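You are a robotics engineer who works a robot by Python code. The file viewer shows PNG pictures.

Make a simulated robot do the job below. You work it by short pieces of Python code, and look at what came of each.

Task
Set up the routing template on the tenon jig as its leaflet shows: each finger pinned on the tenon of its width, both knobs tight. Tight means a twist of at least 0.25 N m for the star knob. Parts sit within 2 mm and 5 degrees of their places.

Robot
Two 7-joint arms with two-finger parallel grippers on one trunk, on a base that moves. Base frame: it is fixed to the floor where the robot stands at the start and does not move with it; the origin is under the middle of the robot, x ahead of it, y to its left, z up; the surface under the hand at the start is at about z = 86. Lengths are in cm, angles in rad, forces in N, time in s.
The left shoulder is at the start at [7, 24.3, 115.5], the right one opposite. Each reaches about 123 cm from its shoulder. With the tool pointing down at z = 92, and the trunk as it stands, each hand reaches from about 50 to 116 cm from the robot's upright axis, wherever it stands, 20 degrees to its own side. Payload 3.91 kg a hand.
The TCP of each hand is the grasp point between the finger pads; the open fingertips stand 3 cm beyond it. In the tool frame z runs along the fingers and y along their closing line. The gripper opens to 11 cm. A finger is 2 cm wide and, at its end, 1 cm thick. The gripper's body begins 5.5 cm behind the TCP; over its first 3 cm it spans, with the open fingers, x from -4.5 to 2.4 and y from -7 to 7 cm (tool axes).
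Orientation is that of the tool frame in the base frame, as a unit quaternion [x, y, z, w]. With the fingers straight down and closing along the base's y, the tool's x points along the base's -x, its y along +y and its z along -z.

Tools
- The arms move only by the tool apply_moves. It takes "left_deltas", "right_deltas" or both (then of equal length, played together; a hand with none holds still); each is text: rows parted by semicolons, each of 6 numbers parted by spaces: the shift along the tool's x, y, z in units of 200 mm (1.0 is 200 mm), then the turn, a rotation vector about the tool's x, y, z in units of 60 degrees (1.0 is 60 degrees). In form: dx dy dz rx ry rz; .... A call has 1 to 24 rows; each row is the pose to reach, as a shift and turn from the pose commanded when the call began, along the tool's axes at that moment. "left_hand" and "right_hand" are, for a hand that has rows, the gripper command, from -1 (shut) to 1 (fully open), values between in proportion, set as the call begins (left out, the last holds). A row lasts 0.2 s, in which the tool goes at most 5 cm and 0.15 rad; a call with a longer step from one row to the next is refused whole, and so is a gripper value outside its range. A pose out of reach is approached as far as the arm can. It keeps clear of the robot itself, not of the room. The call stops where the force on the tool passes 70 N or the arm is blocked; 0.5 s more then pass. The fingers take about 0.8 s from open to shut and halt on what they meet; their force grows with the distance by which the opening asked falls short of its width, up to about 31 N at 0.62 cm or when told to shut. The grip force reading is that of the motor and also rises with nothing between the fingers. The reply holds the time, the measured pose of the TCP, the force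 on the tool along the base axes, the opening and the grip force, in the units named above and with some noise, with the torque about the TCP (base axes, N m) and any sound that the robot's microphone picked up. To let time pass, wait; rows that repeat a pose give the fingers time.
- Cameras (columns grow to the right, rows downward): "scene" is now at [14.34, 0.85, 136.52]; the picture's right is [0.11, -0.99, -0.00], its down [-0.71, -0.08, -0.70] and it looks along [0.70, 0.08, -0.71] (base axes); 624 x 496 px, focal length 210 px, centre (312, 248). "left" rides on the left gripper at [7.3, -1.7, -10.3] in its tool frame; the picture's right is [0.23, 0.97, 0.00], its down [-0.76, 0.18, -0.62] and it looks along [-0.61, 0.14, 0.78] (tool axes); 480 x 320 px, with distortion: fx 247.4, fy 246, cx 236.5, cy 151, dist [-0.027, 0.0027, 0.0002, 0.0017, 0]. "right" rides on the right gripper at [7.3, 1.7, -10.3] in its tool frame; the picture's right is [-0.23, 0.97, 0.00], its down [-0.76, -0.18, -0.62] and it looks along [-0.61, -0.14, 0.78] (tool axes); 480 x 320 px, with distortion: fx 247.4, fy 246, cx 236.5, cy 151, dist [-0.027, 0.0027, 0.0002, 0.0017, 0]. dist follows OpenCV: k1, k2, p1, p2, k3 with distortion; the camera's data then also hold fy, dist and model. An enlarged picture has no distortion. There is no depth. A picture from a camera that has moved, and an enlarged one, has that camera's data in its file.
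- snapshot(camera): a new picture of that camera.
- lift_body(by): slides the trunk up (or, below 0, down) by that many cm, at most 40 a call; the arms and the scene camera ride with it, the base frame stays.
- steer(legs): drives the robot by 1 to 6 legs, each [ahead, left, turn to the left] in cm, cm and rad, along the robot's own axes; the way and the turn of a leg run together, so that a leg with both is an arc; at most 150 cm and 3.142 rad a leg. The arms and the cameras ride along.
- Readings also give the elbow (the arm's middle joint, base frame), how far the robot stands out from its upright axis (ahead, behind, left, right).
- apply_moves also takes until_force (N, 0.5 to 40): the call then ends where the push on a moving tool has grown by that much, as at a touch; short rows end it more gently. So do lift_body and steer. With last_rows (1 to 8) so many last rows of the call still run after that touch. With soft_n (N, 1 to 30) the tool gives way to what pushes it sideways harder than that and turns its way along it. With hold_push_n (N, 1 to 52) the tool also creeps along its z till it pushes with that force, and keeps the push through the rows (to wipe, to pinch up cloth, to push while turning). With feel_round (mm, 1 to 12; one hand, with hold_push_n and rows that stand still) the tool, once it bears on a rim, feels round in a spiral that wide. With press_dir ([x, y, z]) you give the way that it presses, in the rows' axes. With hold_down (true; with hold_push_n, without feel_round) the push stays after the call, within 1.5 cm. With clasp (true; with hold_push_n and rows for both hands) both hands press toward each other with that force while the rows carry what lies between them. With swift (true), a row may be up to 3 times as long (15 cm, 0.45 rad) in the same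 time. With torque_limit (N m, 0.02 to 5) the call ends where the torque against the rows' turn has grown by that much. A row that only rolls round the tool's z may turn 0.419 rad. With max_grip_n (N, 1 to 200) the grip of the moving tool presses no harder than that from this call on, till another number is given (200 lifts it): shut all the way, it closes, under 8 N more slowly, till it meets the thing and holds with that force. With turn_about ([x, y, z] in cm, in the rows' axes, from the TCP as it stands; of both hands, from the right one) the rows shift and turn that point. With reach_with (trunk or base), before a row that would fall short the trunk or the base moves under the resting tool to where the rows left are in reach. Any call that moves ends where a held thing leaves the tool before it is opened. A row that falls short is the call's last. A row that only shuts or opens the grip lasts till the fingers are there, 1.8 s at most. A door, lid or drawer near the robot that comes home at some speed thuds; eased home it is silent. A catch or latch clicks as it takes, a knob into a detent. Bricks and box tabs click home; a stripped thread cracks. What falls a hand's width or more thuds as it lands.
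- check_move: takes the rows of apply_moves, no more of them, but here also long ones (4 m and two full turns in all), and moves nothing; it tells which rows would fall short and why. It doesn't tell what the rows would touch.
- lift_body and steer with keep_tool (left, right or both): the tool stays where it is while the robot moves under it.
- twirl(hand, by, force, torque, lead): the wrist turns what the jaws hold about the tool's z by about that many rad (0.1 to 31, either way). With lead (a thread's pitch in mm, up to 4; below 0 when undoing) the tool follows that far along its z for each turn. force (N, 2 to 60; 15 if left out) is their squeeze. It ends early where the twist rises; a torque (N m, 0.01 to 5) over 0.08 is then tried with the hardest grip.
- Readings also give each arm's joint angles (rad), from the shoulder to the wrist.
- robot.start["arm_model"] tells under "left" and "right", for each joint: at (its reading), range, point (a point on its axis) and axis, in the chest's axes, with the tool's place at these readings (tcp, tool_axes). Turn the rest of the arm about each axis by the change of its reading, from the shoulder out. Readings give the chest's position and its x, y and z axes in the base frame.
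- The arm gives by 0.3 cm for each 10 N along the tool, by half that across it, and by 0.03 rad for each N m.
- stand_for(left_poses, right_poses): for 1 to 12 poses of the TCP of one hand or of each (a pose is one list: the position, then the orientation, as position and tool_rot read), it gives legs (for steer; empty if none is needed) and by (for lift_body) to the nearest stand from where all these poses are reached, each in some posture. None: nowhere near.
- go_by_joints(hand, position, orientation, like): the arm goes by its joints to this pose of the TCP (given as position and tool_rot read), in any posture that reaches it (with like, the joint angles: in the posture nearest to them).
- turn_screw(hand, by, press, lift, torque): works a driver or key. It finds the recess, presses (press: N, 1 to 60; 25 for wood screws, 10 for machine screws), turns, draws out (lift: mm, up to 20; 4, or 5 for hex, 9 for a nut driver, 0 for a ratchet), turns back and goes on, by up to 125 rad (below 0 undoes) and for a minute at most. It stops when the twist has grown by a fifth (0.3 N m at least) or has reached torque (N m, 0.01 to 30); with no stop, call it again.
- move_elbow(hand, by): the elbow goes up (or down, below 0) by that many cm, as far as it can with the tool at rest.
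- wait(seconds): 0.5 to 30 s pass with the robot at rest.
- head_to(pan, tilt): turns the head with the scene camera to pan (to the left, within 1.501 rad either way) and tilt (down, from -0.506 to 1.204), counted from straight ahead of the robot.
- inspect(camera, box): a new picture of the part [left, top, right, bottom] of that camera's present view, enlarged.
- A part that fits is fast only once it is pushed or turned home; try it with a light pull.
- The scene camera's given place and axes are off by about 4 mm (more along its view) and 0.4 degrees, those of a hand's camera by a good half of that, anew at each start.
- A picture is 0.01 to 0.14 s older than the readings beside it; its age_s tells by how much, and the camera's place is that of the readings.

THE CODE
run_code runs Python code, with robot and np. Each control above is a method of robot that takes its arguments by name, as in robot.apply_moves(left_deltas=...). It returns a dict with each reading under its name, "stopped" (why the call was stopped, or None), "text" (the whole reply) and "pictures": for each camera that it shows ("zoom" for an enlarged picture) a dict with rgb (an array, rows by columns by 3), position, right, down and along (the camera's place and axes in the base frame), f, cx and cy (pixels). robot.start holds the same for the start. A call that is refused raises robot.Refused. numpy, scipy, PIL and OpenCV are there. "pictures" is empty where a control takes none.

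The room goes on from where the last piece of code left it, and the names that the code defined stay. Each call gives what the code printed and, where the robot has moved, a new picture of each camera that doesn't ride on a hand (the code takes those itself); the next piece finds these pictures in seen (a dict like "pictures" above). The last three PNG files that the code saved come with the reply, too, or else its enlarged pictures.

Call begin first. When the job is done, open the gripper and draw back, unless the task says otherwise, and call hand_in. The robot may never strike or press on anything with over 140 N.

Request:
begin()

```text
The code runs in /workdir/runs/start0.
clock: 0.0
left_position: [60.13, 22.26, 122.9]
left_tool_rot: [-0.001, 1.0, -0.001, 0.0]
left_contact_force: [0.3, 0.4, -0.8]
left_wrist_torque: [-0.03, -0.04, 0.01]
left_gripper_width: 11.0
left_gripper_force: 0.0
left_joint angles: [1.649, 0.892, -1.082, 2.093, -1.237, 2.011, -1.854]
left_elbow: [43.41, 64.12, 120.19]
right_position: [62.87, -33.13, 120.45]
right_tool_rot: [0.0, 1.0, 0.0, -0.001]
right_contact_force: [0.5, -0.1, 0.0]
right_wrist_torque: [0.04, 0.0, 0.01]
right_gripper_width: 11.01
right_gripper_force: 0.1
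right_joint angles: [1.588, 1.063, -1.077, 2.046, -1.319, 2.011, -2.101]
right_elbow: [36.04, -70.0, 117.64]
trunk travel left (down, up): [-60.0, 34.0]
robot x, y, heading: [0.01, -0.12, -0.002]
stands out: [69.2, 27.0, 73.3, 79.4]
chest position: [0.86, 0.02, 115.51]
chest axes: [[1.0, 0.0, -0.0085], [0.0, 1.0, 0.0006], [0.0085, -0.0006, 1.0]]
head pan, tilt: [0.113, 0.785]
at 0 s; pictures: scene
```

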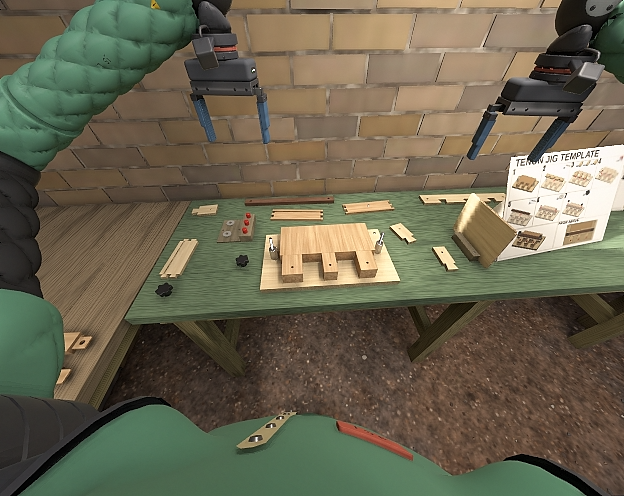

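```python
from PIL import Image
import cv2, os
def save(p,name,scale=1):
    im=Image.fromarray(np.asarray(p['rgb']).astype(np.uint8))
    if scale!=1: im=im.resize((int(im.width*scale),int(im.height*scale)),Image.LANCZOS)
    im.save(name)
r=robot.inspect(camera='scene',box=[495,135,624,265]); print(r['text']); save(r['pictures']['zoom'],'a.png')
r=robot.inspect(camera='scene',box=[140,180,320,310]); save(r['pictures']['zoom'],'b.png')
r=robot.inspect(camera='scene',box=[300,180,500,310]); save(r['pictures']['zoom'],'c.png')
print(robot.start.keys()); print(r['pictures']['zoom'].keys(), r['pictures']['zoom']['rgb'].shape)
print(robot.start['arm_model'])
```

```text
3.82 times; it has an f, cx and cy of its own
dict_keys(['stopped', 'text', 'clock', 'left_position', 'left_tool_rot', 'left_contact_force', 'left_wrist_torque', 'left_gripper_width', 'left_gripper_force', 'left_joint angles', 'left_elbow', 'right_position', 'right_tool_rot', 'right_contact_force', 'right_wrist_torque', 'right_gripper_width', 'right_gripper_force', 'right_joint angles', 'right_elbow', 'trunk travel left (down, up)', 'robot x, y, heading', 'stands out', 'chest position', 'chest axes', 'head pan, tilt', 'pictures', 'arm_model'])
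dict_keys(['position', 'right', 'down', 'along', 'f', 'cx', 'cy', 'age_s', 'rgb']) (496, 624, 3)
{'left': {'at': [1.64951, 0.89134, -1.0828, 2.09317, -1.23691, 2.01044, -1.85284], 'range': [[-1.15192, 2.96706], [-0.40143, 2.56563], [-2.56563, 2.56563], [0.03491, 2.51327], [-2.86234, 2.86234], [-2.00713, 2.00713], [-3.00197, 3.00197]], 'point': [[6.02, 15.66, 0.12], [6.02, 24.32, 0.11], [16.17, 36.95, 0.99], [42.26, 64.34, 5.0], [49.39, 51.94, 13.02], [57.72, 22.44, 27.61], [57.81, 22.44, 22.11]], 'axis': [[0.0, -1.0, 0.0006], [-0.0871, 0.0006, 0.9962], [-0.6259, -0.778, -0.0542], [0.4403, -0.2952, -0.848], [-0.2456, 0.8688, -0.43], [0.9602, 0.2789, 0.0151], [-0.0159, 0.0005, 0.9999]], 'slides': [False, False, False, False, False, False, False], 'tcp': [58.02, 22.44, 8.61], 'tool_axes': [[-0.9999, -0.0006, -0.0159], [-0.0006, 1.0, -0.0005], [0.0159, -0.0005, -0.9999]]}, 'right': {'at': [1.5886, 1.06308, -1.07739, 2.0464, -1.31982, 2.01097, -2.10068], 'range': [[-1.15192, 2.96706], [-0.40143, 2.56563], [-2.56563, 2.56563], [0.03491, 2.51327], [-2.86234, 2.86234], [-2.00713, 2.00713], [-3.00197, 3.00197]], 'point': [[6.02, -15.51, 0.14], [6.02, -24.18, 0.14], [13.9, -38.35, 0.36], [35.11, -69.85, 2.7], [45.19, -59.53, 10.49], [60.48, -33.01, 25.17], [60.57, -33.02, 19.68]], 'axis': [[0.0, -1.0, 0.0006], [0.0263, -0.0006, -0.9997], [0.4859, -0.8739, 0.0134], [-0.437, -0.2297, 0.8696], [0.4504, 0.781, 0.4326], [-0.8627, 0.5055, -0.0144], [0.0161, -0.0011, -0.9999]], 'slides': [False, False, False, False, False, False, False], 'tcp': [60.79, -33.03, 6.18], 'tool_axes': [[-0.9999, 0.0001, -0.0161], [0.0001, 1.0, -0.0011], [0.0161, -0.0011, -0.9999]]}}
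at 0 s; pictures: a.png, b.png, c.png
```

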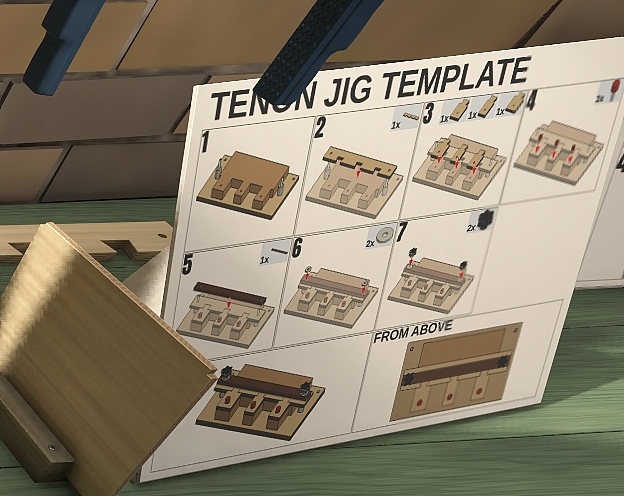

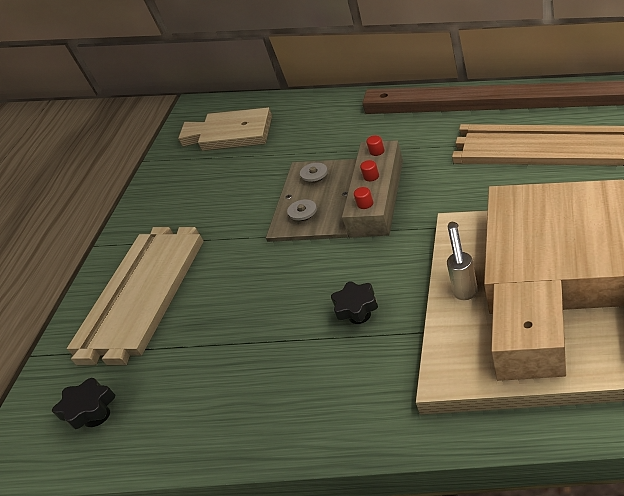

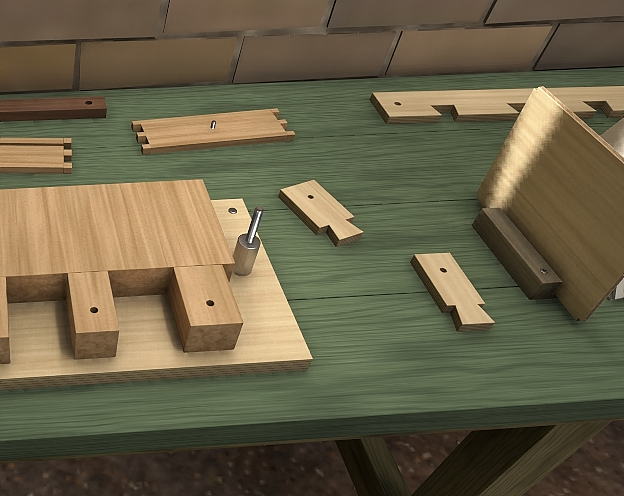

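```python
r=robot.inspect(camera='scene',box=[500,155,570,210]); save(r['pictures']['zoom'],'a.png',1.6)
r=robot.inspect(camera='scene',box=[555,148,624,203]); save(r['pictures']['zoom'],'b.png',1.6)
r=robot.inspect(camera='scene',box=[495,185,605,260]); save(r['pictures']['zoom'],'c.png',1.6)
```

```text
at 0 s; pictures: a.png, b.png, c.png
```

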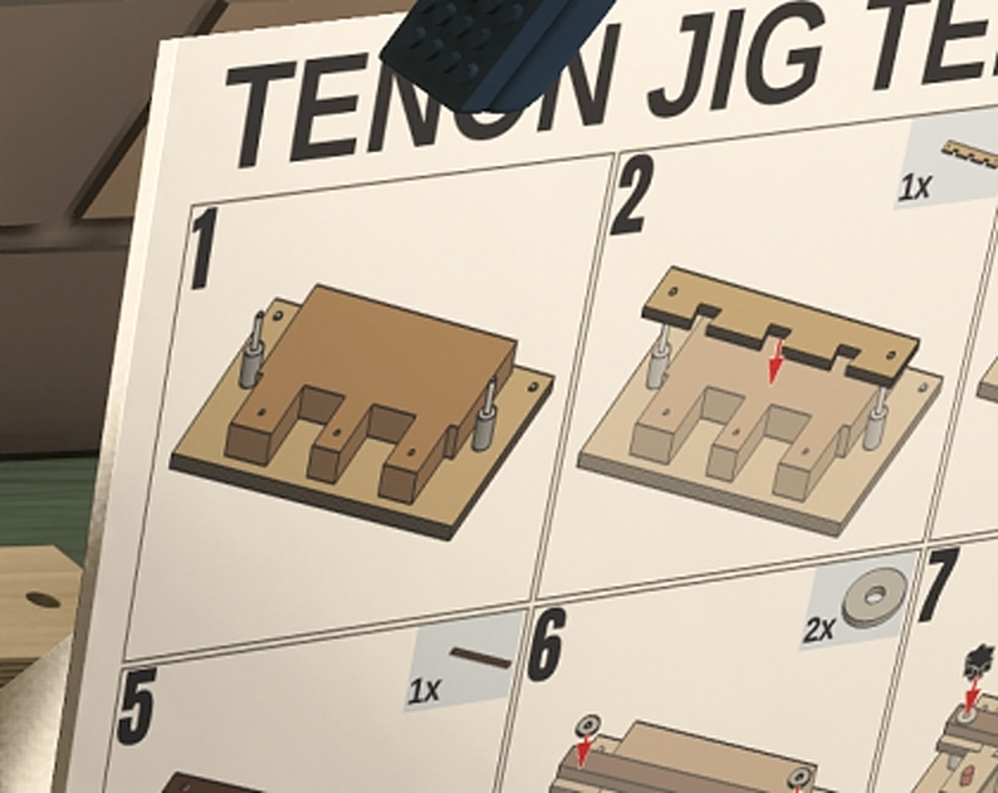

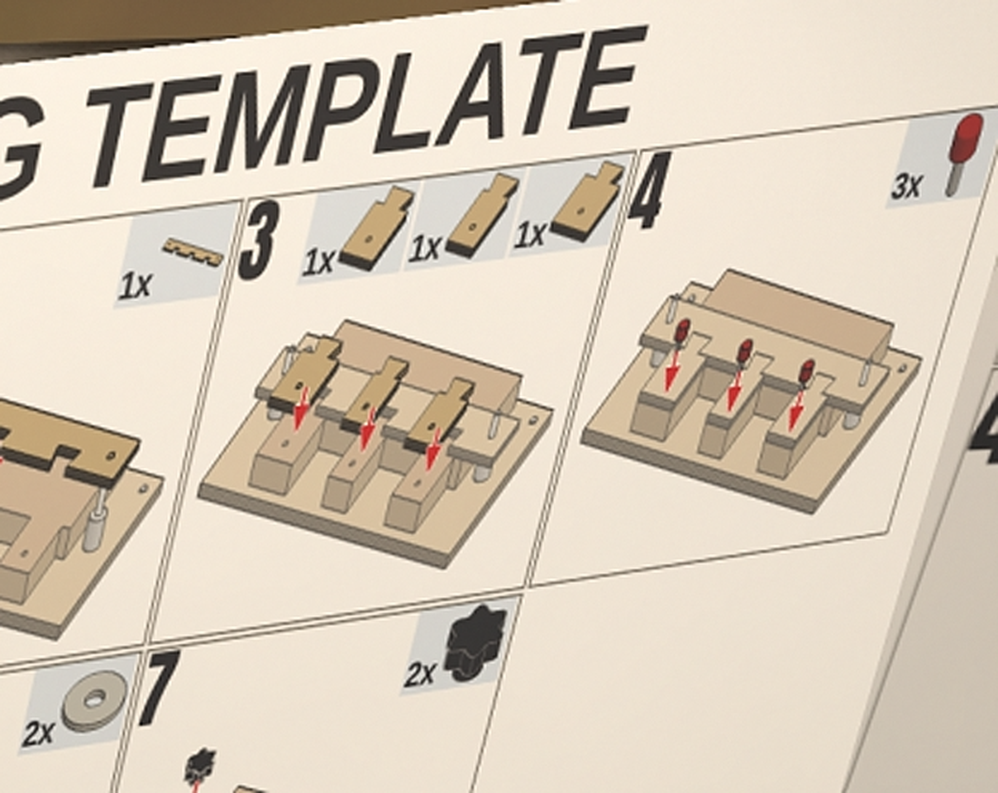

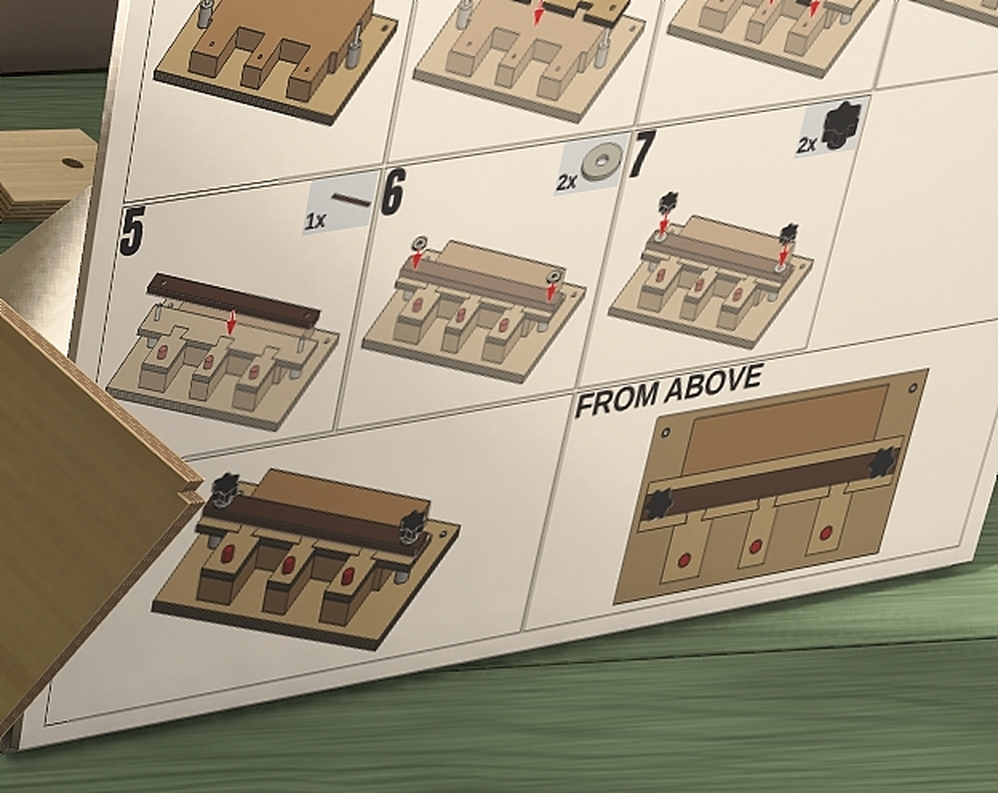

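```python
L=robot.snapshot(camera='left')['pictures']['left']; R=robot.snapshot(camera='right')['pictures']['right']
save(L,'a.png',2); save(R,'b.png',2)
print({k:v for k,v in L.items() if k!='rgb'})
r=robot.head_to(pan=-0.6,tilt=0.7); print(r['text'])
```

```text
{'position': array([ 52.83,  20.68, 133.28]), 'right': array([-0.2281,  0.9736,  0.0014]), 'down': array([0.7612, 0.1773, 0.6238]), 'along': array([ 0.6071,  0.1434, -0.7815]), 'f': 247.4, 'cx': 236.5, 'cy': 151.0, 'fy': 246.0, 'dist': array([-0.027 ,  0.0027,  0.0002,  0.0017,  0.    ]), 'model': 'radial', 'age_s': 0.05}
clock: 1.5
left_position: [60.16, 22.27, 122.87]
left_tool_rot: [-0.001, 1.0, 0.0, 0.0]
left_contact_force: [-1.0, -1.0, -0.1]
left_wrist_torque: [0.0, -0.03, 0.0]
left_gripper_width: 11.0
left_gripper_force: 0.0
left_joint angles: [1.649, 0.892, -1.084, 2.093, -1.237, 2.011, -1.854]
left_elbow: [43.41, 64.12, 120.19]
right_position: [62.84, -33.14, 120.42]
right_tool_rot: [0.0, 1.0, 0.0, -0.001]
right_contact_force: [0.1, -0.5, 0.0]
right_wrist_torque: [0.0, 0.03, 0.01]
right_gripper_width: 11.01
right_gripper_force: 0.2
right_joint angles: [1.588, 1.063, -1.077, 2.047, -1.319, 2.011, -2.1]
right_elbow: [36.04, -70.0, 117.64]
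trunk travel left (down, up): [-60.0, 34.0]
robot x, y, heading: [0.01, -0.12, -0.002]
stands out: [69.2, 27.0, 73.3, 79.4]
chest position: [0.86, 0.01, 115.51]
chest axes: [[1.0, 0.0, -0.0085], [0.0, 1.0, 0.0007], [0.0085, -0.0007, 1.0]]
head pan, tilt: [-0.602, 0.702]
at 1 s; pictures: scene, a.png, b.png
```

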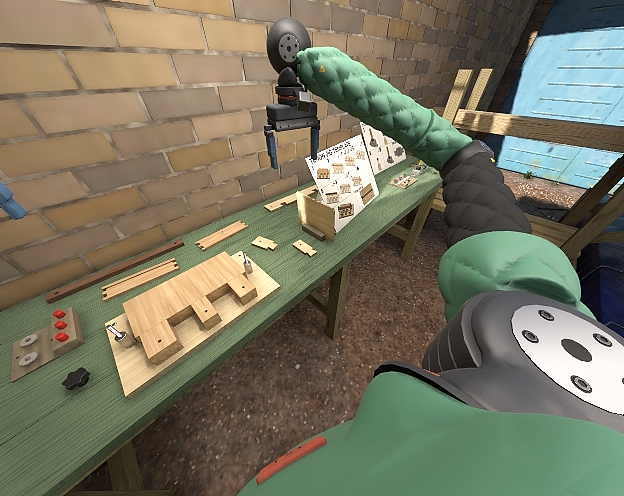

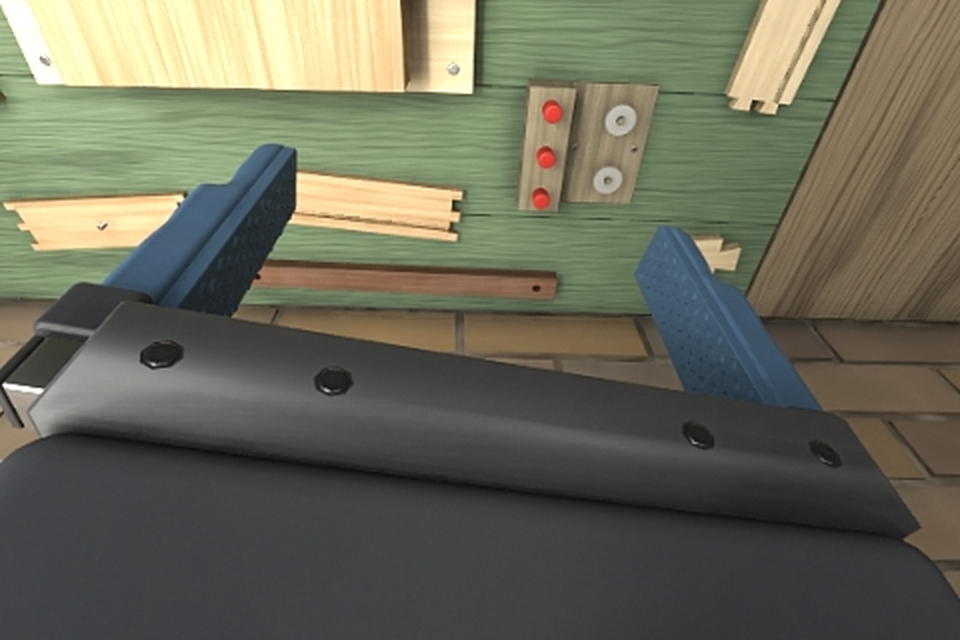

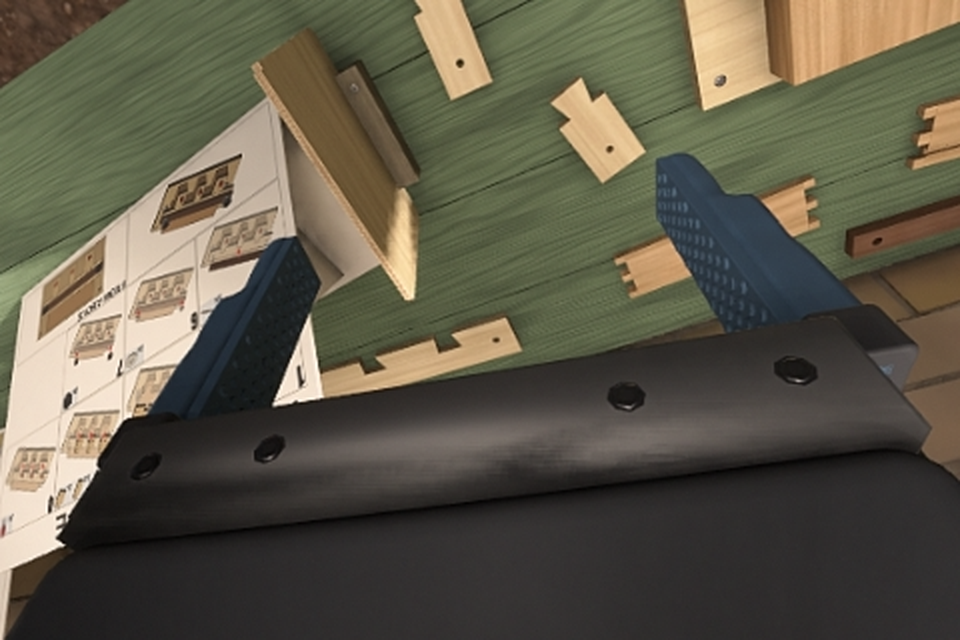

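```python
from scipy.spatial.transform import Rotation as Rot, Slerp
import time, pickle
np.set_printoptions(precision=3,suppress=True,linewidth=150)
def Kd(p):
    K=np.array([[p['f'],0,p['cx']],[0,p.get('fy',p['f']),p['cy']],[0,0,1.]])
    d=np.array(p['dist'],float) if 'dist' in p else np.zeros(5)
    return K,d
def Rc(p):
    M=np.array([p['right'],p['down'],p['along']],float)
    u,s,vt=np.linalg.svd(M); return u@vt
def proj(p,P):
    P=np.atleast_2d(np.array(P,float)); K,d=Kd(p)
    Q=(P-np.array(p['position']))@Rc(p).T
    x=Q[:,0]/Q[:,2]; y=Q[:,1]/Q[:,2]; r2=x*x+y*y
    k=1+d[0]*r2+d[1]*r2*r2+d[4]*r2**3
    xd=x*k+2*d[2]*x*y+d[3]*(r2+2*x*x); yd=y*k+d[2]*(r2+2*y*y)+2*d[3]*x*y
    uv=np.stack([K[0,0]*xd+K[0,2],K[1,1]*yd+K[1,2]],1)
    uv[Q[:,2]<=0]=-1e4
    return uv
def ray(p,uv):
    K,d=Kd(p)
    n=cv2.undistortPoints(np.array(uv,float).reshape(1,1,2),K,d).ravel()
    v=Rc(p).T@np.array([n[0],n[1],1.]); return np.array(p['position'],float),v/np.linalg.norm(v)
def hit(p,uv,z):
    o,v=ray(p,uv); return o+v*(z-o[2])/v[2]
def tri(obs):
    A=np.zeros((3,3)); b=np.zeros(3); rs=[]
    for p,uv in obs:
        o,v=ray(p,uv); M=np.eye(3)-np.outer(v,v); A+=M; b+=M@o; rs.append((o,M))
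    X=np.linalg.solve(A,b)
    return X,[round(float(np.linalg.norm(M@(X-o))),3) for o,M in rs]
def ortho(p,x0,x1,y0,y1,z,s=10,grid=5,name=None):
    # picture: up=+x, left=+y
    H=int((x1-x0)*s); W=int((y1-y0)*s)
    xs=x1-(np.arange(H)+.5)/s; ys=y1-(np.arange(W)+.5)/s
    X,Y=np.meshgrid(xs,ys,indexing='ij')
    uv=proj(p,np.stack([X.ravel(),Y.ravel(),np.full(X.size,z)],1)).reshape(H,W,2).astype(np.float32)
    im=cv2.remap(np.asarray(p['rgb']).astype(np.uint8),uv[...,0],uv[...,1],cv2.INTER_CUBIC)
    im=np.ascontiguousarray(im)
    if grid:
        ov=im.copy()
        for x in np.arange(np.ceil(x0/grid)*grid,x1,grid):
            v=int(round((x1-x)*s-.5)); cv2.line(ov,(0,v),(W,v),(0,255,255),1)
        for y in np.arange(np.ceil(y0/grid)*grid,y1,grid):
            u=int(round((y1-y)*s-.5)); cv2.line(ov,(u,0),(u,H),(0,255,255),1)
        im=cv2.addWeighted(ov,.35,im,.65,0)
        for x in np.arange(np.ceil(x0/grid)*grid,x1,grid):
            v=int(round((x1-x)*s)); cv2.putText(im,'%g'%x,(2,v-2),cv2.FONT_HERSHEY_SIMPLEX,.4,(255,255,0),1)
        for y in np.arange(np.ceil(y0/grid)*grid,y1,grid):
            u=int(round((y1-y)*s)); cv2.putText(im,'%g'%y,(u+2,12),cv2.FONT_HERSHEY_SIMPLEX,.4,(255,255,0),1)
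    if name: Image.fromarray(im).save(name)
    return im
S0=robot.start['pictures']['scene']
ortho(S0,35,100,-70,55,86,s=9,name='a.png')
r=robot.inspect(camera='scene',box=[250,110,450,260]); save(r['pictures']['zoom'],'b.png',1.6)
ortho(R,45,100,-70,0,86,s=12,name='c.png');
```

```text
at 1 s; pictures: a.png, b.png, c.png
```

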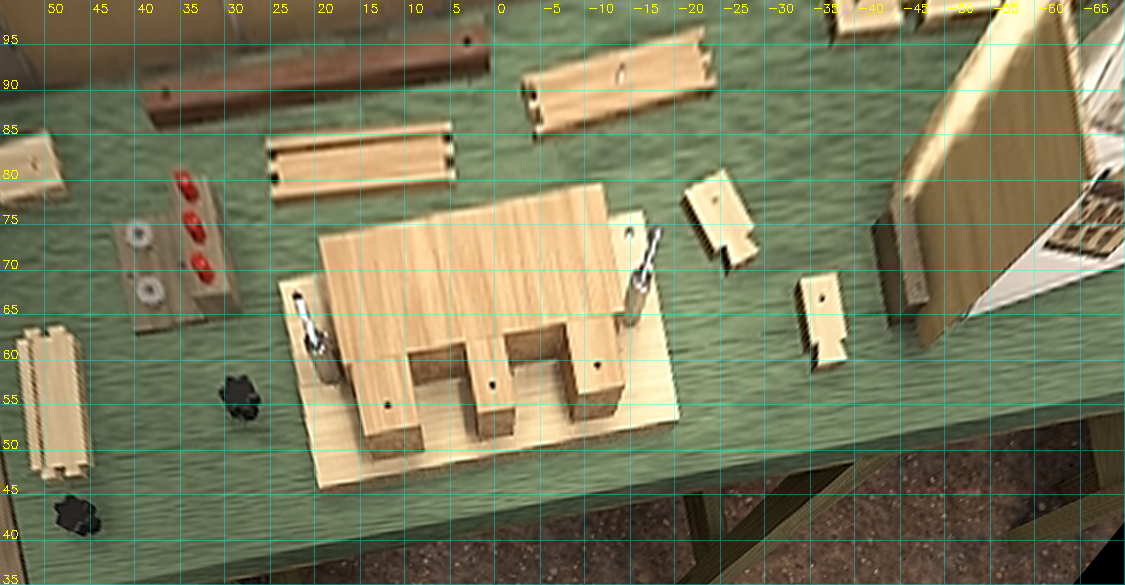

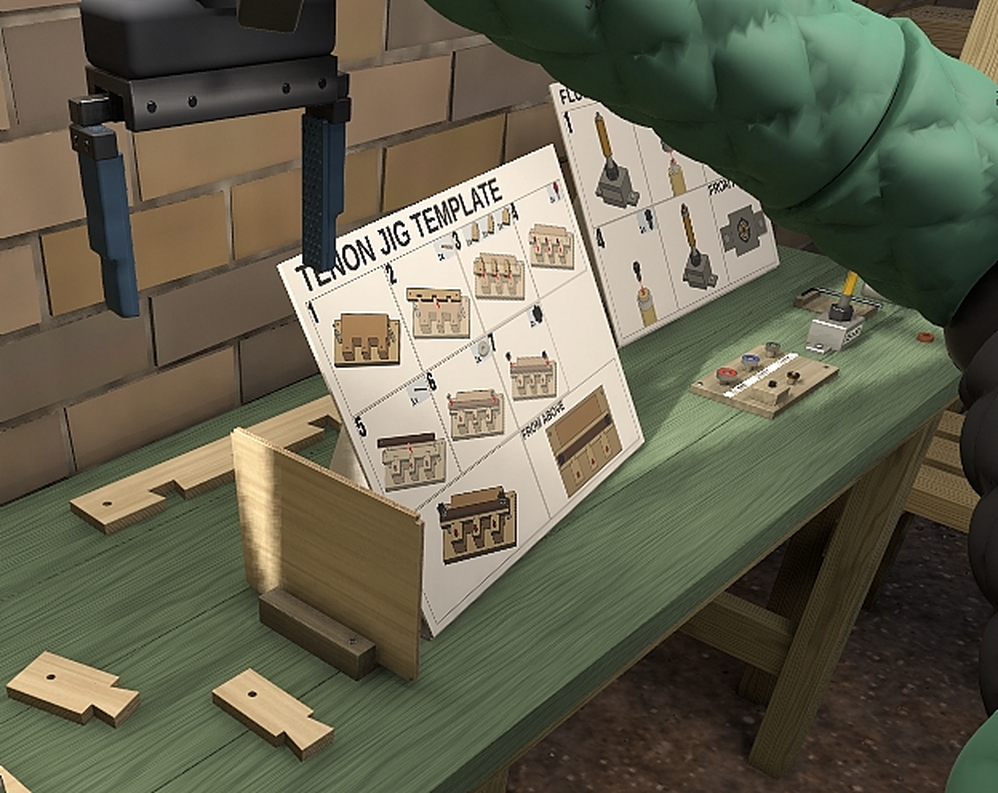

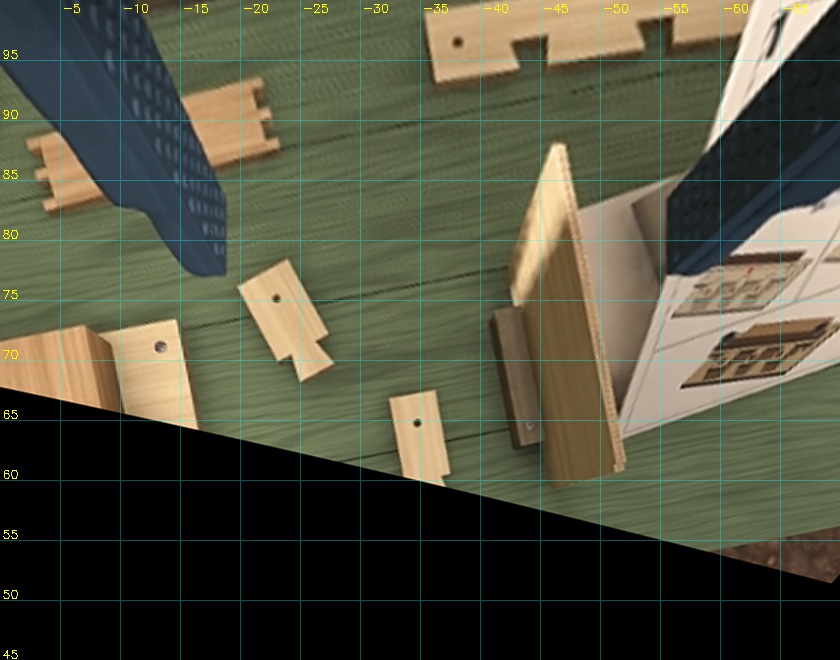

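```python
ST={}
def upd(r):
    for k,v in r.items():
        if k not in('pictures',): ST[k]=v
    return r
upd(robot.wait(seconds=0.5))
def pose(h): return np.array(ST[h+'_position'],float),Rot.from_quat(ST[h+'_tool_rot'])
RD=Rot.from_quat([0,1,0,0])
def down(yaw_deg=0,pitch_deg=0):
    # yaw about base z; pitch>0 tips the fingers toward the tool's +x (camera side; camera then looks more steeply down)
    return Rot.from_euler('z',yaw_deg,degrees=True)*RD*Rot.from_euler('y',pitch_deg,degrees=True)
def rows_txt(rows): return '; '.join(' '.join('%.5f'%v for v in r) for r in rows)
def row(p0,R0,p,R):
    return np.r_[R0.inv().apply(np.array(p,float)-p0)/20,(R0.inv()*R).as_rotvec()/(np.pi/3)]
def path_rows(p0,R0,p1,R1,step=4.0,astep=0.13,hold=0):
    p1=np.array(p1,float); rv=(R0.inv()*R1).as_rotvec()
    n=max(1,int(np.ceil(max(np.linalg.norm(p1-p0)/step,np.linalg.norm(rv)/astep))))
    return [(p0+(p1-p0)*t,R0*Rot.from_rotvec(rv*t)) for t in np.arange(1,n+1)/n]+[(p1,R1)]*hold
def brief(h):
    p,R=pose(h); e=(R*RD.inv()).as_euler('xyz',degrees=True)
    return '%s p=%s rpy=%s F=%s T=%s w=%.2f g=%.1f stop=%s'%(h,p,np.round(e,2),ST[h+'_contact_force'],ST[h+'_wrist_torque'],ST[h+'_gripper_width'],ST[h+'_gripper_force'],ST.get('stopped'))
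def chk(h,*targets):
    p0,R0=pose(h)
    rows=[row(p0,R0,p,R) for p,R in targets]
    return robot.check_move(**{h+'_deltas':rows_txt(rows)})['text']
print(ST['text'])
for h,p,R in [('right',[96,-52,93],down(101)),('right',[96,-52,93],down(-79)),('right',[58,2,99],down(101)),('right',[58,2,99],down(-79)),('right',[52,-8,97],down(11)),('left',[50,12,97],down(11)),('left',[42,45,93],down(11)),('left',[88,20,93],down(101)),('left',[88,20,93],down(-79))]:
    print(h,p,chk(h,(p,R)))
```

```text
clock: 2.0
left_position: [60.15, 22.27, 122.87]
left_tool_rot: [-0.001, 1.0, 0.0, 0.0]
left_contact_force: [0.1, 0.0, 0.3]
left_mean force: [0.17, -0.22, 0.32]
left_wrist_torque: [0.04, 0.03, -0.01]
left_gripper_width: 11.0
left_gripper_force: 0.1
left_joint angles: [1.649, 0.892, -1.084, 2.093, -1.237, 2.011, -1.854]
left_elbow: [43.41, 64.12, 120.19]
right_position: [62.84, -33.14, 120.42]
right_tool_rot: [0.0, 1.0, 0.0, -0.001]
right_contact_force: [-0.4, 0.4, 0.2]
right_mean force: [-0.31, -0.17, -0.04]
right_wrist_torque: [0.01, 0.0, -0.02]
right_gripper_width: 11.01
right_gripper_force: 0.0
right_joint angles: [1.588, 1.063, -1.077, 2.047, -1.319, 2.011, -2.1]
right_elbow: [36.04, -70.0, 117.64]
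trunk travel left (down, up): [-60.0, 34.0]
robot x, y, heading: [0.01, -0.12, -0.002]
stands out: [69.2, 27.0, 73.3, 79.4]
chest position: [0.86, 0.01, 115.51]
chest axes: [[1.0, 0.0, -0.0085], [0.0, 1.0, 0.0007], [0.0085, -0.0007, 1.0]]
head pan, tilt: [-0.602, 0.702]
right [96, -52, 93] right hand would fall short: row 1 (row 1: joint 7 at its end (1 is at the shoulder); short by 30.7 cm and 1.152 rad; another posture of the arm reaches the last pose; with reach_with the robot looks for a place from which the rows are in reach)
right [96, -52, 93] every row is in reach
right [58, 2, 99] right hand would fall short: row 1 (row 1: joint 7 at its end (1 is at the shoulder); short by 8.9 cm and 0.384 rad; another posture of the arm reaches the last pose; with reach_with the robot looks for a place from which the rows are in reach)
right [58, 2, 99] every row is in reach
right [52, -8, 97] every row is in reach
left [50, 12, 97] every row is in reach
left [42, 45, 93] every row is in reach
left [88, 20, 93] every row is in reach
left [88, 20, 93] left hand would fall short: row 1 (row 1: joint 7 at its end (1 is at the shoulder); short by 15.3 cm and 0.524 rad; another posture of the arm reaches the last pose; with reach_with the robot looks for a place from which the rows are in reach)
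at 2 s; pictures: scene
```

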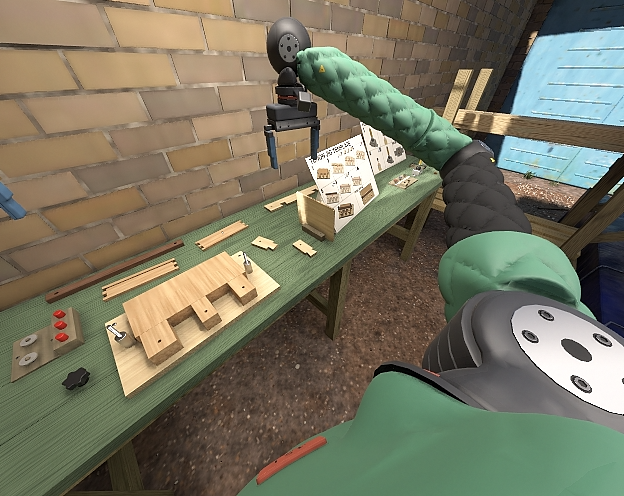

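```python
LOG=[]
def snap(c,name=None,scale=2):
    p=robot.snapshot(camera=c)['pictures'][c]
    if name: save(p,name,scale)
    return p
def zoom(c,box,name=None,scale=1):
    p=robot.inspect(camera=c,box=[float(b) for b in box])['pictures']['zoom']
    if name: save(p,name,scale)
    return p
def play(h,poses,grip=None,**kw):
    p0,R0=pose(h)
    a={h+'_deltas':rows_txt([row(p0,R0,p,R) for p,R in poses])}
    if grip is not None: a[h+'_hand']=grip
    r=upd(robot.apply_moves(**a,**kw)); LOG.append(r['text']); return r
def move(h,p,R=None,step=4.0,astep=0.13,grip=None,hold=1,v=True,**kw):
    while True:
        p0,R0=pose(h)
        if R is None: R=R0
        ps=path_rows(p0,R0,p,R,step,astep,hold)
        r=play(h,ps[:24],grip,**kw)
        if len(ps)<=24 or r['stopped']: break
        if np.linalg.norm(pose(h)[0]-ps[23][0])>1.0: print('fell short'); break
    if v: print(brief(h))
    extra=[l for l in r['text'].split('\n') if not any(l.startswith(k) for k in('clock','left_','right_','trunk travel','robot x','stands out','chest ','head pan'))]
    if extra: print('  >>',extra)
    return r
upd(robot.head_to(pan=0.1,tilt=0.85))
move('left',[62,42,118],down(10))
move('right',[58,0,116],down(0))
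V={}
V['l1']=snap('left','a.png'); V['r1']=snap('right','b.png')
print(ST['right_joint angles'],ST['chest position'])
```

```text
left p=[ 61.81  42.15 118.42] rpy=[ 0.23 -0.02  9.64] F=[-0.1, -0.1, -0.1] T=[0.0, -0.02, -0.02] w=11.00 g=0.0 stop=None
  >> ["left joints allow a turn about the tool's z of: [0.873, -5.061]"]
right p=[ 57.87  -0.01 116.07] rpy=[0.   0.11 0.  ] F=[-0.1, -0.4, 0.1] T=[0.0, 0.02, -0.02] w=11.01 g=0.0 stop=None
  >> ["right joints allow a turn about the tool's z of: [5.236, -1.396]"]
[1.813, 0.557, -1.417, 2.093, -1.257, 1.705, -1.569] [0.93, 0.32, 115.67]
at 9 s; pictures: scene, a.png, b.png
```

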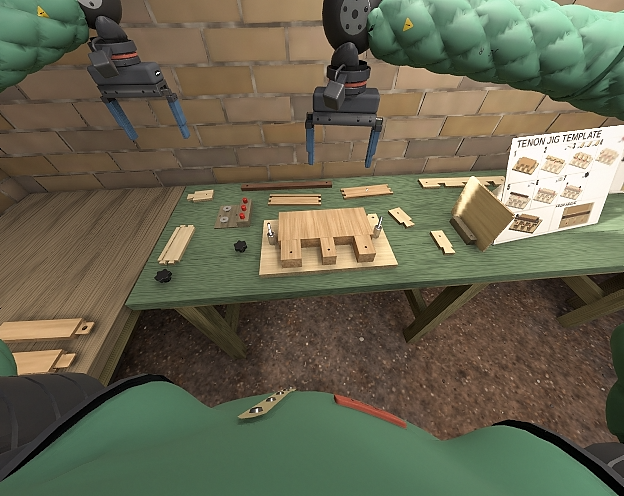

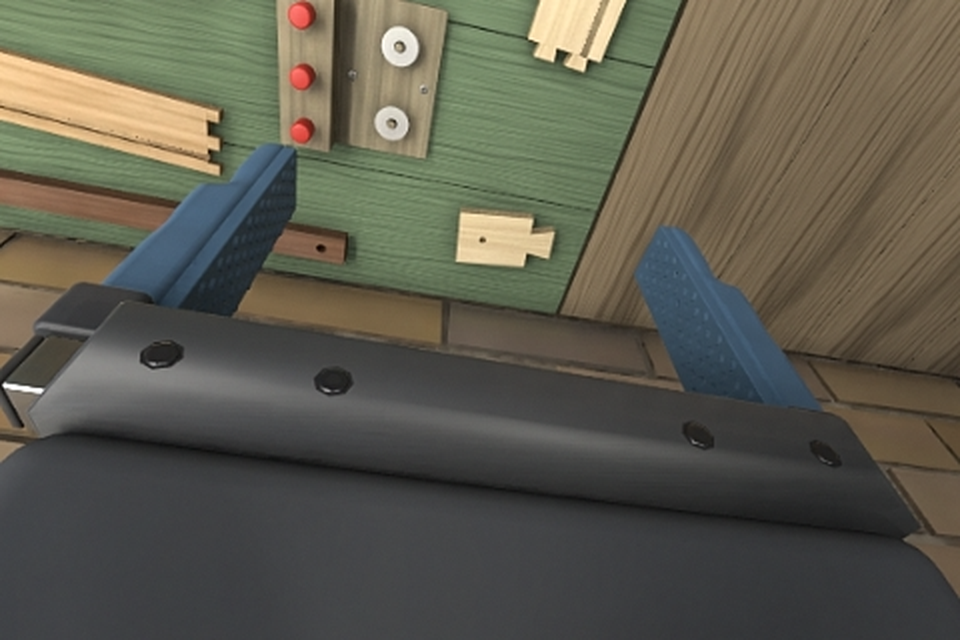

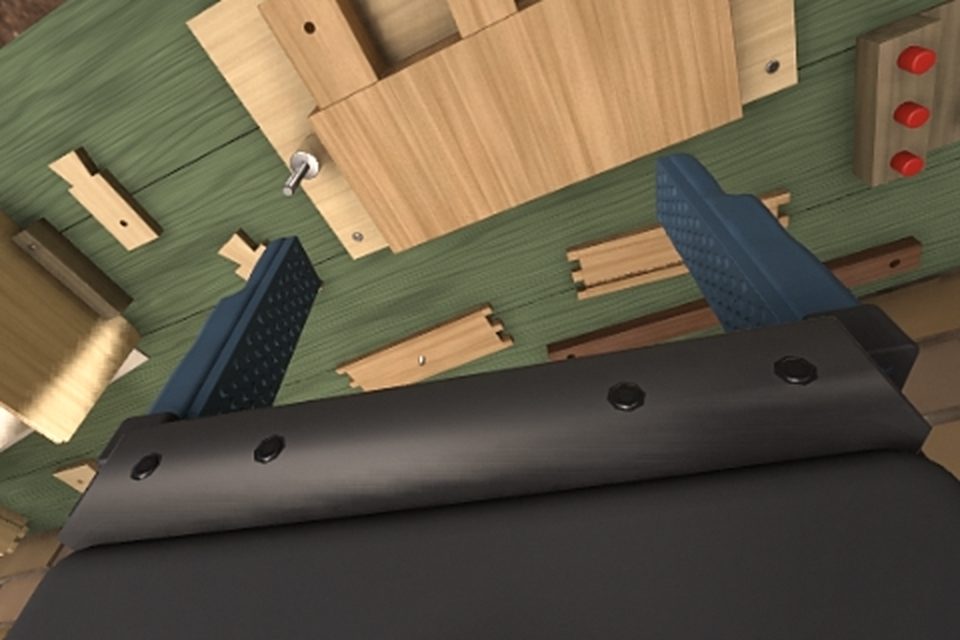

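```python
V['s1']=seen['scene']
print('screwL',tri([(L,(453/2,69/2)),(V['r1'],(771.5/2,66.5/2))]))
print('screwR',tri([(R,(720/2,80/2)),(V['r1'],(357/2,237/2)),(L,(46/2,62/2))]))
print('holeR',tri([(S0,(365.7,263.8)),(V['r1'],(309/2,27.5/2))]))
print('studR top',tri([(S0,(383,233.5)),(V['r1'],(287/2,190/2))]))
print('pin',tri([(L,(546/2,158/2)),(V['l1'],(302/2,76/2)),(V['r1'],(915/2,114/2))]))
move('right',[50,0,114],down(0))
V['r2']=snap('right','a.png')
for i in range(5):
    p=snap('right'); print(p['position'],p['right'],p['down'],p['along'])
print(ST['right_joint angles'])
```

```text
screwL (array([64.056, 21.453, 86.442]), [0.214, 0.214])
Traceback (most recent call last):
  File "code7", line 4, in <module>
    print('screwR',tri([(R,(720/2,80/2)),(V['r1'],(357/2,237/2)),(L,(46/2,62/2))]))
                   ~~~^^^^^^^^^^^^^^^^^^^^^^^^^^^^^^^^^^^^^^^^^^^^^^^^^^^^^^^^^^^^
  File "code4", line 30, in tri
    o,v=ray(p,uv); M=np.eye(3)-np.outer(v,v); A+=M; b+=M@o; rs.append((o,M))
        ~~~^^^^^^
  File "code4", line 22, in ray
    K,d=Kd(p)
        ~~^^^
  File "code4", line 6, in Kd
    K=np.array([[p['f'],0,p['cx']],[0,p.get('fy',p['f']),p['cy']],[0,0,1.]])
                 ~^^^^^
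TypeError: Single rotation is not subscriptable.
at 9 s; pictures: none, as the robot has not moved
```

```python
V['l0']=L
print('screwR',tri([(V['r1'],(357/2,237/2)),(L,(46/2,62/2))]))
print('holeR',tri([(S0,(365.7,263.8)),(V['r1'],(309/2,27.5/2))]))
print('studR top',tri([(S0,(383,233.5)),(V['r1'],(287/2,190/2))]))
print('pin',tri([(L,(546/2,158/2)),(V['l1'],(302/2,76/2)),(V['r1'],(915/2,114/2))]))
move('right',[50,0,114],down(0))
V['r2']=snap('right','a.png')
for i in range(5):
    p=snap('right'); print(p['position'],*[np.array2string(p[k],precision=5) for k in('right','down','along')])
print(ST['right_joint angles'])
```

```text
screwR (array([ 71.612, -14.777,  85.602]), [0.178, 0.178])
holeR (array([53.454, -9.617, 92.009]), [0.041, 0.041])
studR top (array([ 61.866, -14.106,  96.12 ]), [0.217, 0.217])
pin (array([69.026, 31.348, 88.986]), [0.177, 0.117, 0.241])
right p=[ 49.82  -0.12 113.85] rpy=[-0.11 -0.11  0.  ] F=[-0.9, 0.0, 0.0] T=[-0.02, 0.01, 0.01] w=11.01 g=0.1 stop=None
  >> ["right joints allow a turn about the tool's z of: [5.411, -1.571]"]
[ 42.48   1.68 124.4 ] [ 0.2263  0.974  -0.0023] [ 0.7603 -0.1752  0.6255] [ 0.6089 -0.1434 -0.7801]
[ 42.48   1.68 124.4 ] [ 0.2263  0.974  -0.0023] [ 0.7603 -0.1752  0.6255] [ 0.6089 -0.1434 -0.7801]
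[ 42.48   1.68 124.4 ] [ 0.2263  0.974  -0.0023] [ 0.7603 -0.1752  0.6255] [ 0.6089 -0.1434 -0.7801]
[ 42.48   1.68 124.4 ] [ 0.2263  0.974  -0.0023] [ 0.7603 -0.1752  0.6255] [ 0.6089 -0.1434 -0.7801]
[ 42.48   1.68 124.4 ] [ 0.2263  0.974  -0.0023] [ 0.7603 -0.1752  0.6255] [ 0.6089 -0.1434 -0.7801]
[1.817, 0.562, -1.408, 2.258, -1.232, 1.662, -1.414]
at 10 s; pictures: scene, a.png
```

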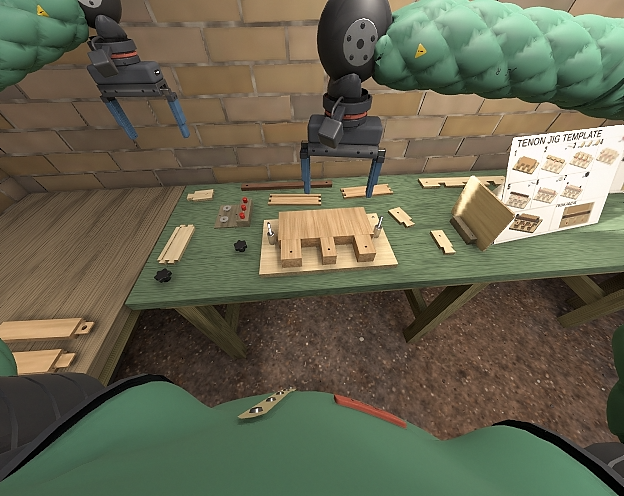

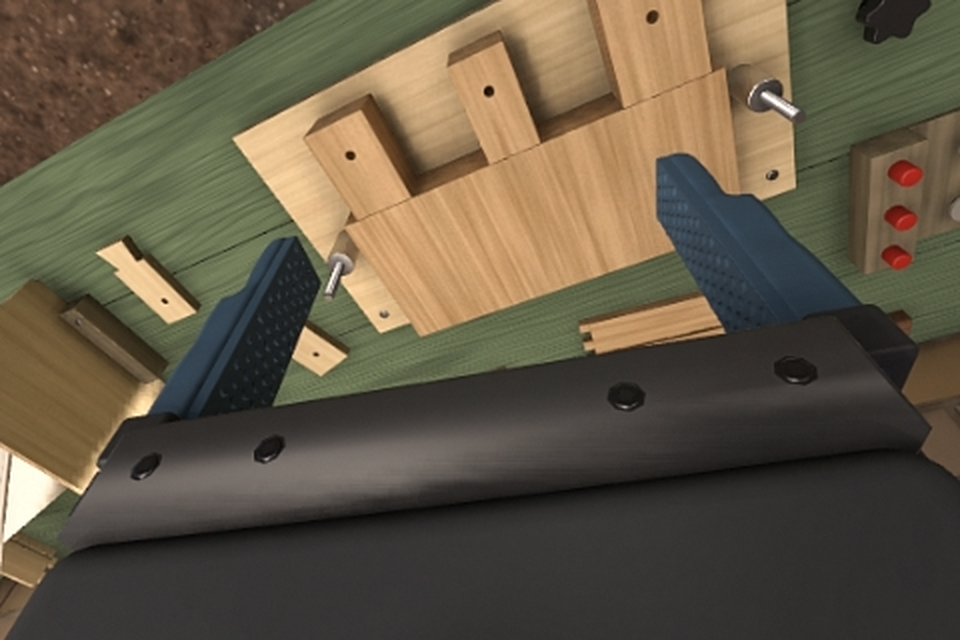

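```python
from scipy.optimize import least_squares
from scipy.ndimage import map_coordinates, gaussian_filter
CAL={'left':np.zeros(6),'right':np.zeros(6),'scene':np.zeros(6)}
def cor(p,c=None):
    c=CAL[p['cam']] if c is None else c
    M=Rc(p); q=dict(p); q['position']=np.array(p['position'])+M.T@c[:3]
    M2=Rot.from_rotvec(c[3:]).as_matrix()@M
    q['right'],q['down'],q['along']=M2; q['raw']=p.get('raw',p); return q
def snap(c,name=None,scale=2):
    p=dict(robot.snapshot(camera=c)['pictures'][c]); p['cam']=c
    if name: save(p,name,scale)
    return cor(p)
def zoom(c,box,name=None,scale=1):
    p=dict(robot.inspect(camera=c,box=[int(round(b)) for b in box])['pictures']['zoom']); p['cam']=c
    if name: save(p,name,scale)
    return cor(p)
def zoom_at(c,P,k=6,name=None,scale=1,base=None):
    b=base or snap(c); H,W=b['rgb'].shape[:2]
    u,v=proj(b,P)[0]
    if not(3<u<W-3 and 3<v<H-3): return None
    w,hh=W/k,H/k
    l=np.clip(u-w/2,0,W-w); t=np.clip(v-hh/2,0,H-hh)
    return zoom(c,[l,t,l+w,t+hh],name,scale)
def gray(p): return np.asarray(p['rgb']).astype(float).mean(2)
def samp(p,P,g=None):
    uv=proj(p,P); g=gray(p) if g is None else g
    return map_coordinates(g,[uv[:,1],uv[:,0]],order=1,mode='nearest')
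def circ(p,P,rad,search=0.7,sign=1,tol=0.12,arc=None):
    # find circle on the plane z=P[2]; sign=+1: darker inside. returns centre, radius, rms, score
    P=np.array(P,float); g=gaussian_filter(gray(p),1.0)
    an=np.linspace(0,2*np.pi,48,endpoint=False) if arc is None else np.radians(np.linspace(arc[0],arc[1],40))
    U=np.stack([np.cos(an),np.sin(an),0*an],1)
    best=None
    ds=np.arange(-search,search+1e-6,0.04)
    C=np.array([[a,b,0] for a in ds for b in ds])+P
    vi=samp(p,(C[:,None]+U*(rad-0.05)).reshape(-1,3),g).reshape(len(C),-1); vo=samp(p,(C[:,None]+U*(rad+0.05)).reshape(-1,3),g).reshape(len(C),-1)
    d=(vo-vi)*sign if sign else abs(vo-vi)
    sc=np.sqrt(np.clip(d,0,None)).mean(1); c=C[np.argmax(sc)].copy(); r=rad
    for it in range(3):
        rs=np.arange(r-tol,r+tol,0.005)
        v=samp(p,(c+U[:,None]*rs[None,:,None]).reshape(-1,3),g).reshape(len(U),-1)
        gr=np.gradient(v,axis=1); gr=gr*sign if sign else abs(gr)
        gr=gaussian_filter(gr,(0,1.5)); i=gr.argmax(1); pts=(c+U*rs[i][:,None])[:,:2]
        f=least_squares(lambda q:np.hypot(*(pts-q[:2]).T)-q[2],[c[0],c[1],r],loss='cauchy',f_scale=0.01)
        c[:2]=f.x[:2]; r=f.x[2]
    return c,round(r,3),round(float(np.median(abs(f.fun))),4),round(float(sc.max()),1)
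def mark(p,Ps,rad=None,col=(0,255,0),im=None):
    im=np.ascontiguousarray(np.asarray(p['rgb']).astype(np.uint8)).copy() if im is None else im
    for P in np.atleast_2d(Ps):
        u,v=proj(p,P)[0]; cv2.drawMarker(im,(int(round(u)),int(round(v))),col,cv2.MARKER_CROSS,7,1)
        if rad:
            an=np.linspace(0,2*np.pi,24,endpoint=False)
            for u,v in proj(p,P+rad*np.stack([np.cos(an),np.sin(an),0*an],1)): cv2.circle(im,(int(round(u)),int(round(v))),1,col,-1)
    return im
def tile(ims,name,cols=3):
    h=max(i.shape[0] for i in ims); w=max(i.shape[1] for i in ims); rws=(len(ims)+cols-1)//cols
    o=np.zeros((h*rws,w*min(cols,len(ims)),3),np.uint8)
    for k,i in enumerate(ims): o[k//cols*h:k//cols*h+i.shape[0],k%cols*w:k%cols*w+i.shape[1]]=i
    Image.fromarray(o).save(name)
b=snap('right')
print(tri([(V['r1'],(309/2,27.5/2)),(b,(350/2,155.5/2))]))
print(tri([(V['r1'],(287/2,190/2)),(b,(328/2,294/2))]))
print(tri([(V['r1'],(357/2,237/2)),(b,(383.5/2,314.5/2))]))
print(tri([(V['r1'],(771.5/2,66.5/2)),(b,(771.5/2,175/2))]))
FT={'hR':hit(b,(175,77.7),91.5),'hM':hit(b,(244.5,45.7),91.5),'hL':hit(b,(326,8.5),91.5)}
ims=[]
for k,P in FT.items():
    z=zoom_at('right',P,base=b); c=circ(z,P,0.35); print(k,P,c,z['f'],z['cx'],z['cy'],z['along']); ims.append(mark(z,c[0],c[1]))
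for P in [hit(b,(166,143),95),hit(b,(392,53),95),hit(b,(385.7,87.5),87)]:
    ims.append(mark(zoom_at('right',P,base=b),P))
tile(ims,'a.png')
```

```text
(array([53.497, -9.73 , 91.605]), [0.059, 0.059])
(array([ 62.183, -14.294,  95.065]), [0.098, 0.098])
(array([ 70.699, -13.961,  87.706]), [0.057, 0.057])
(array([63.935, 20.989, 87.432]), [0.046, 0.046])
hR [53.524 -9.701 91.5  ] (array([53.521, -9.686, 91.5  ]), np.float64(0.35), 0.0044, 9.0) 1458.9 606.1 599.2 [ 0.609 -0.143 -0.78 ]
hM [51.543  0.531 91.5  ] (array([51.524,  0.521, 91.5  ]), np.float64(0.344), 0.0045, 10.1) 1458.9 190.3 789.7 [ 0.609 -0.143 -0.78 ]
hL [49.534 10.707 91.5  ] (array([49.527, 10.708, 91.5  ]), np.float64(0.346), 0.0001, 8.5) 1433.2 -284.2 893.7 [ 0.609 -0.143 -0.78 ]
at 10 s; pictures: a.png
```

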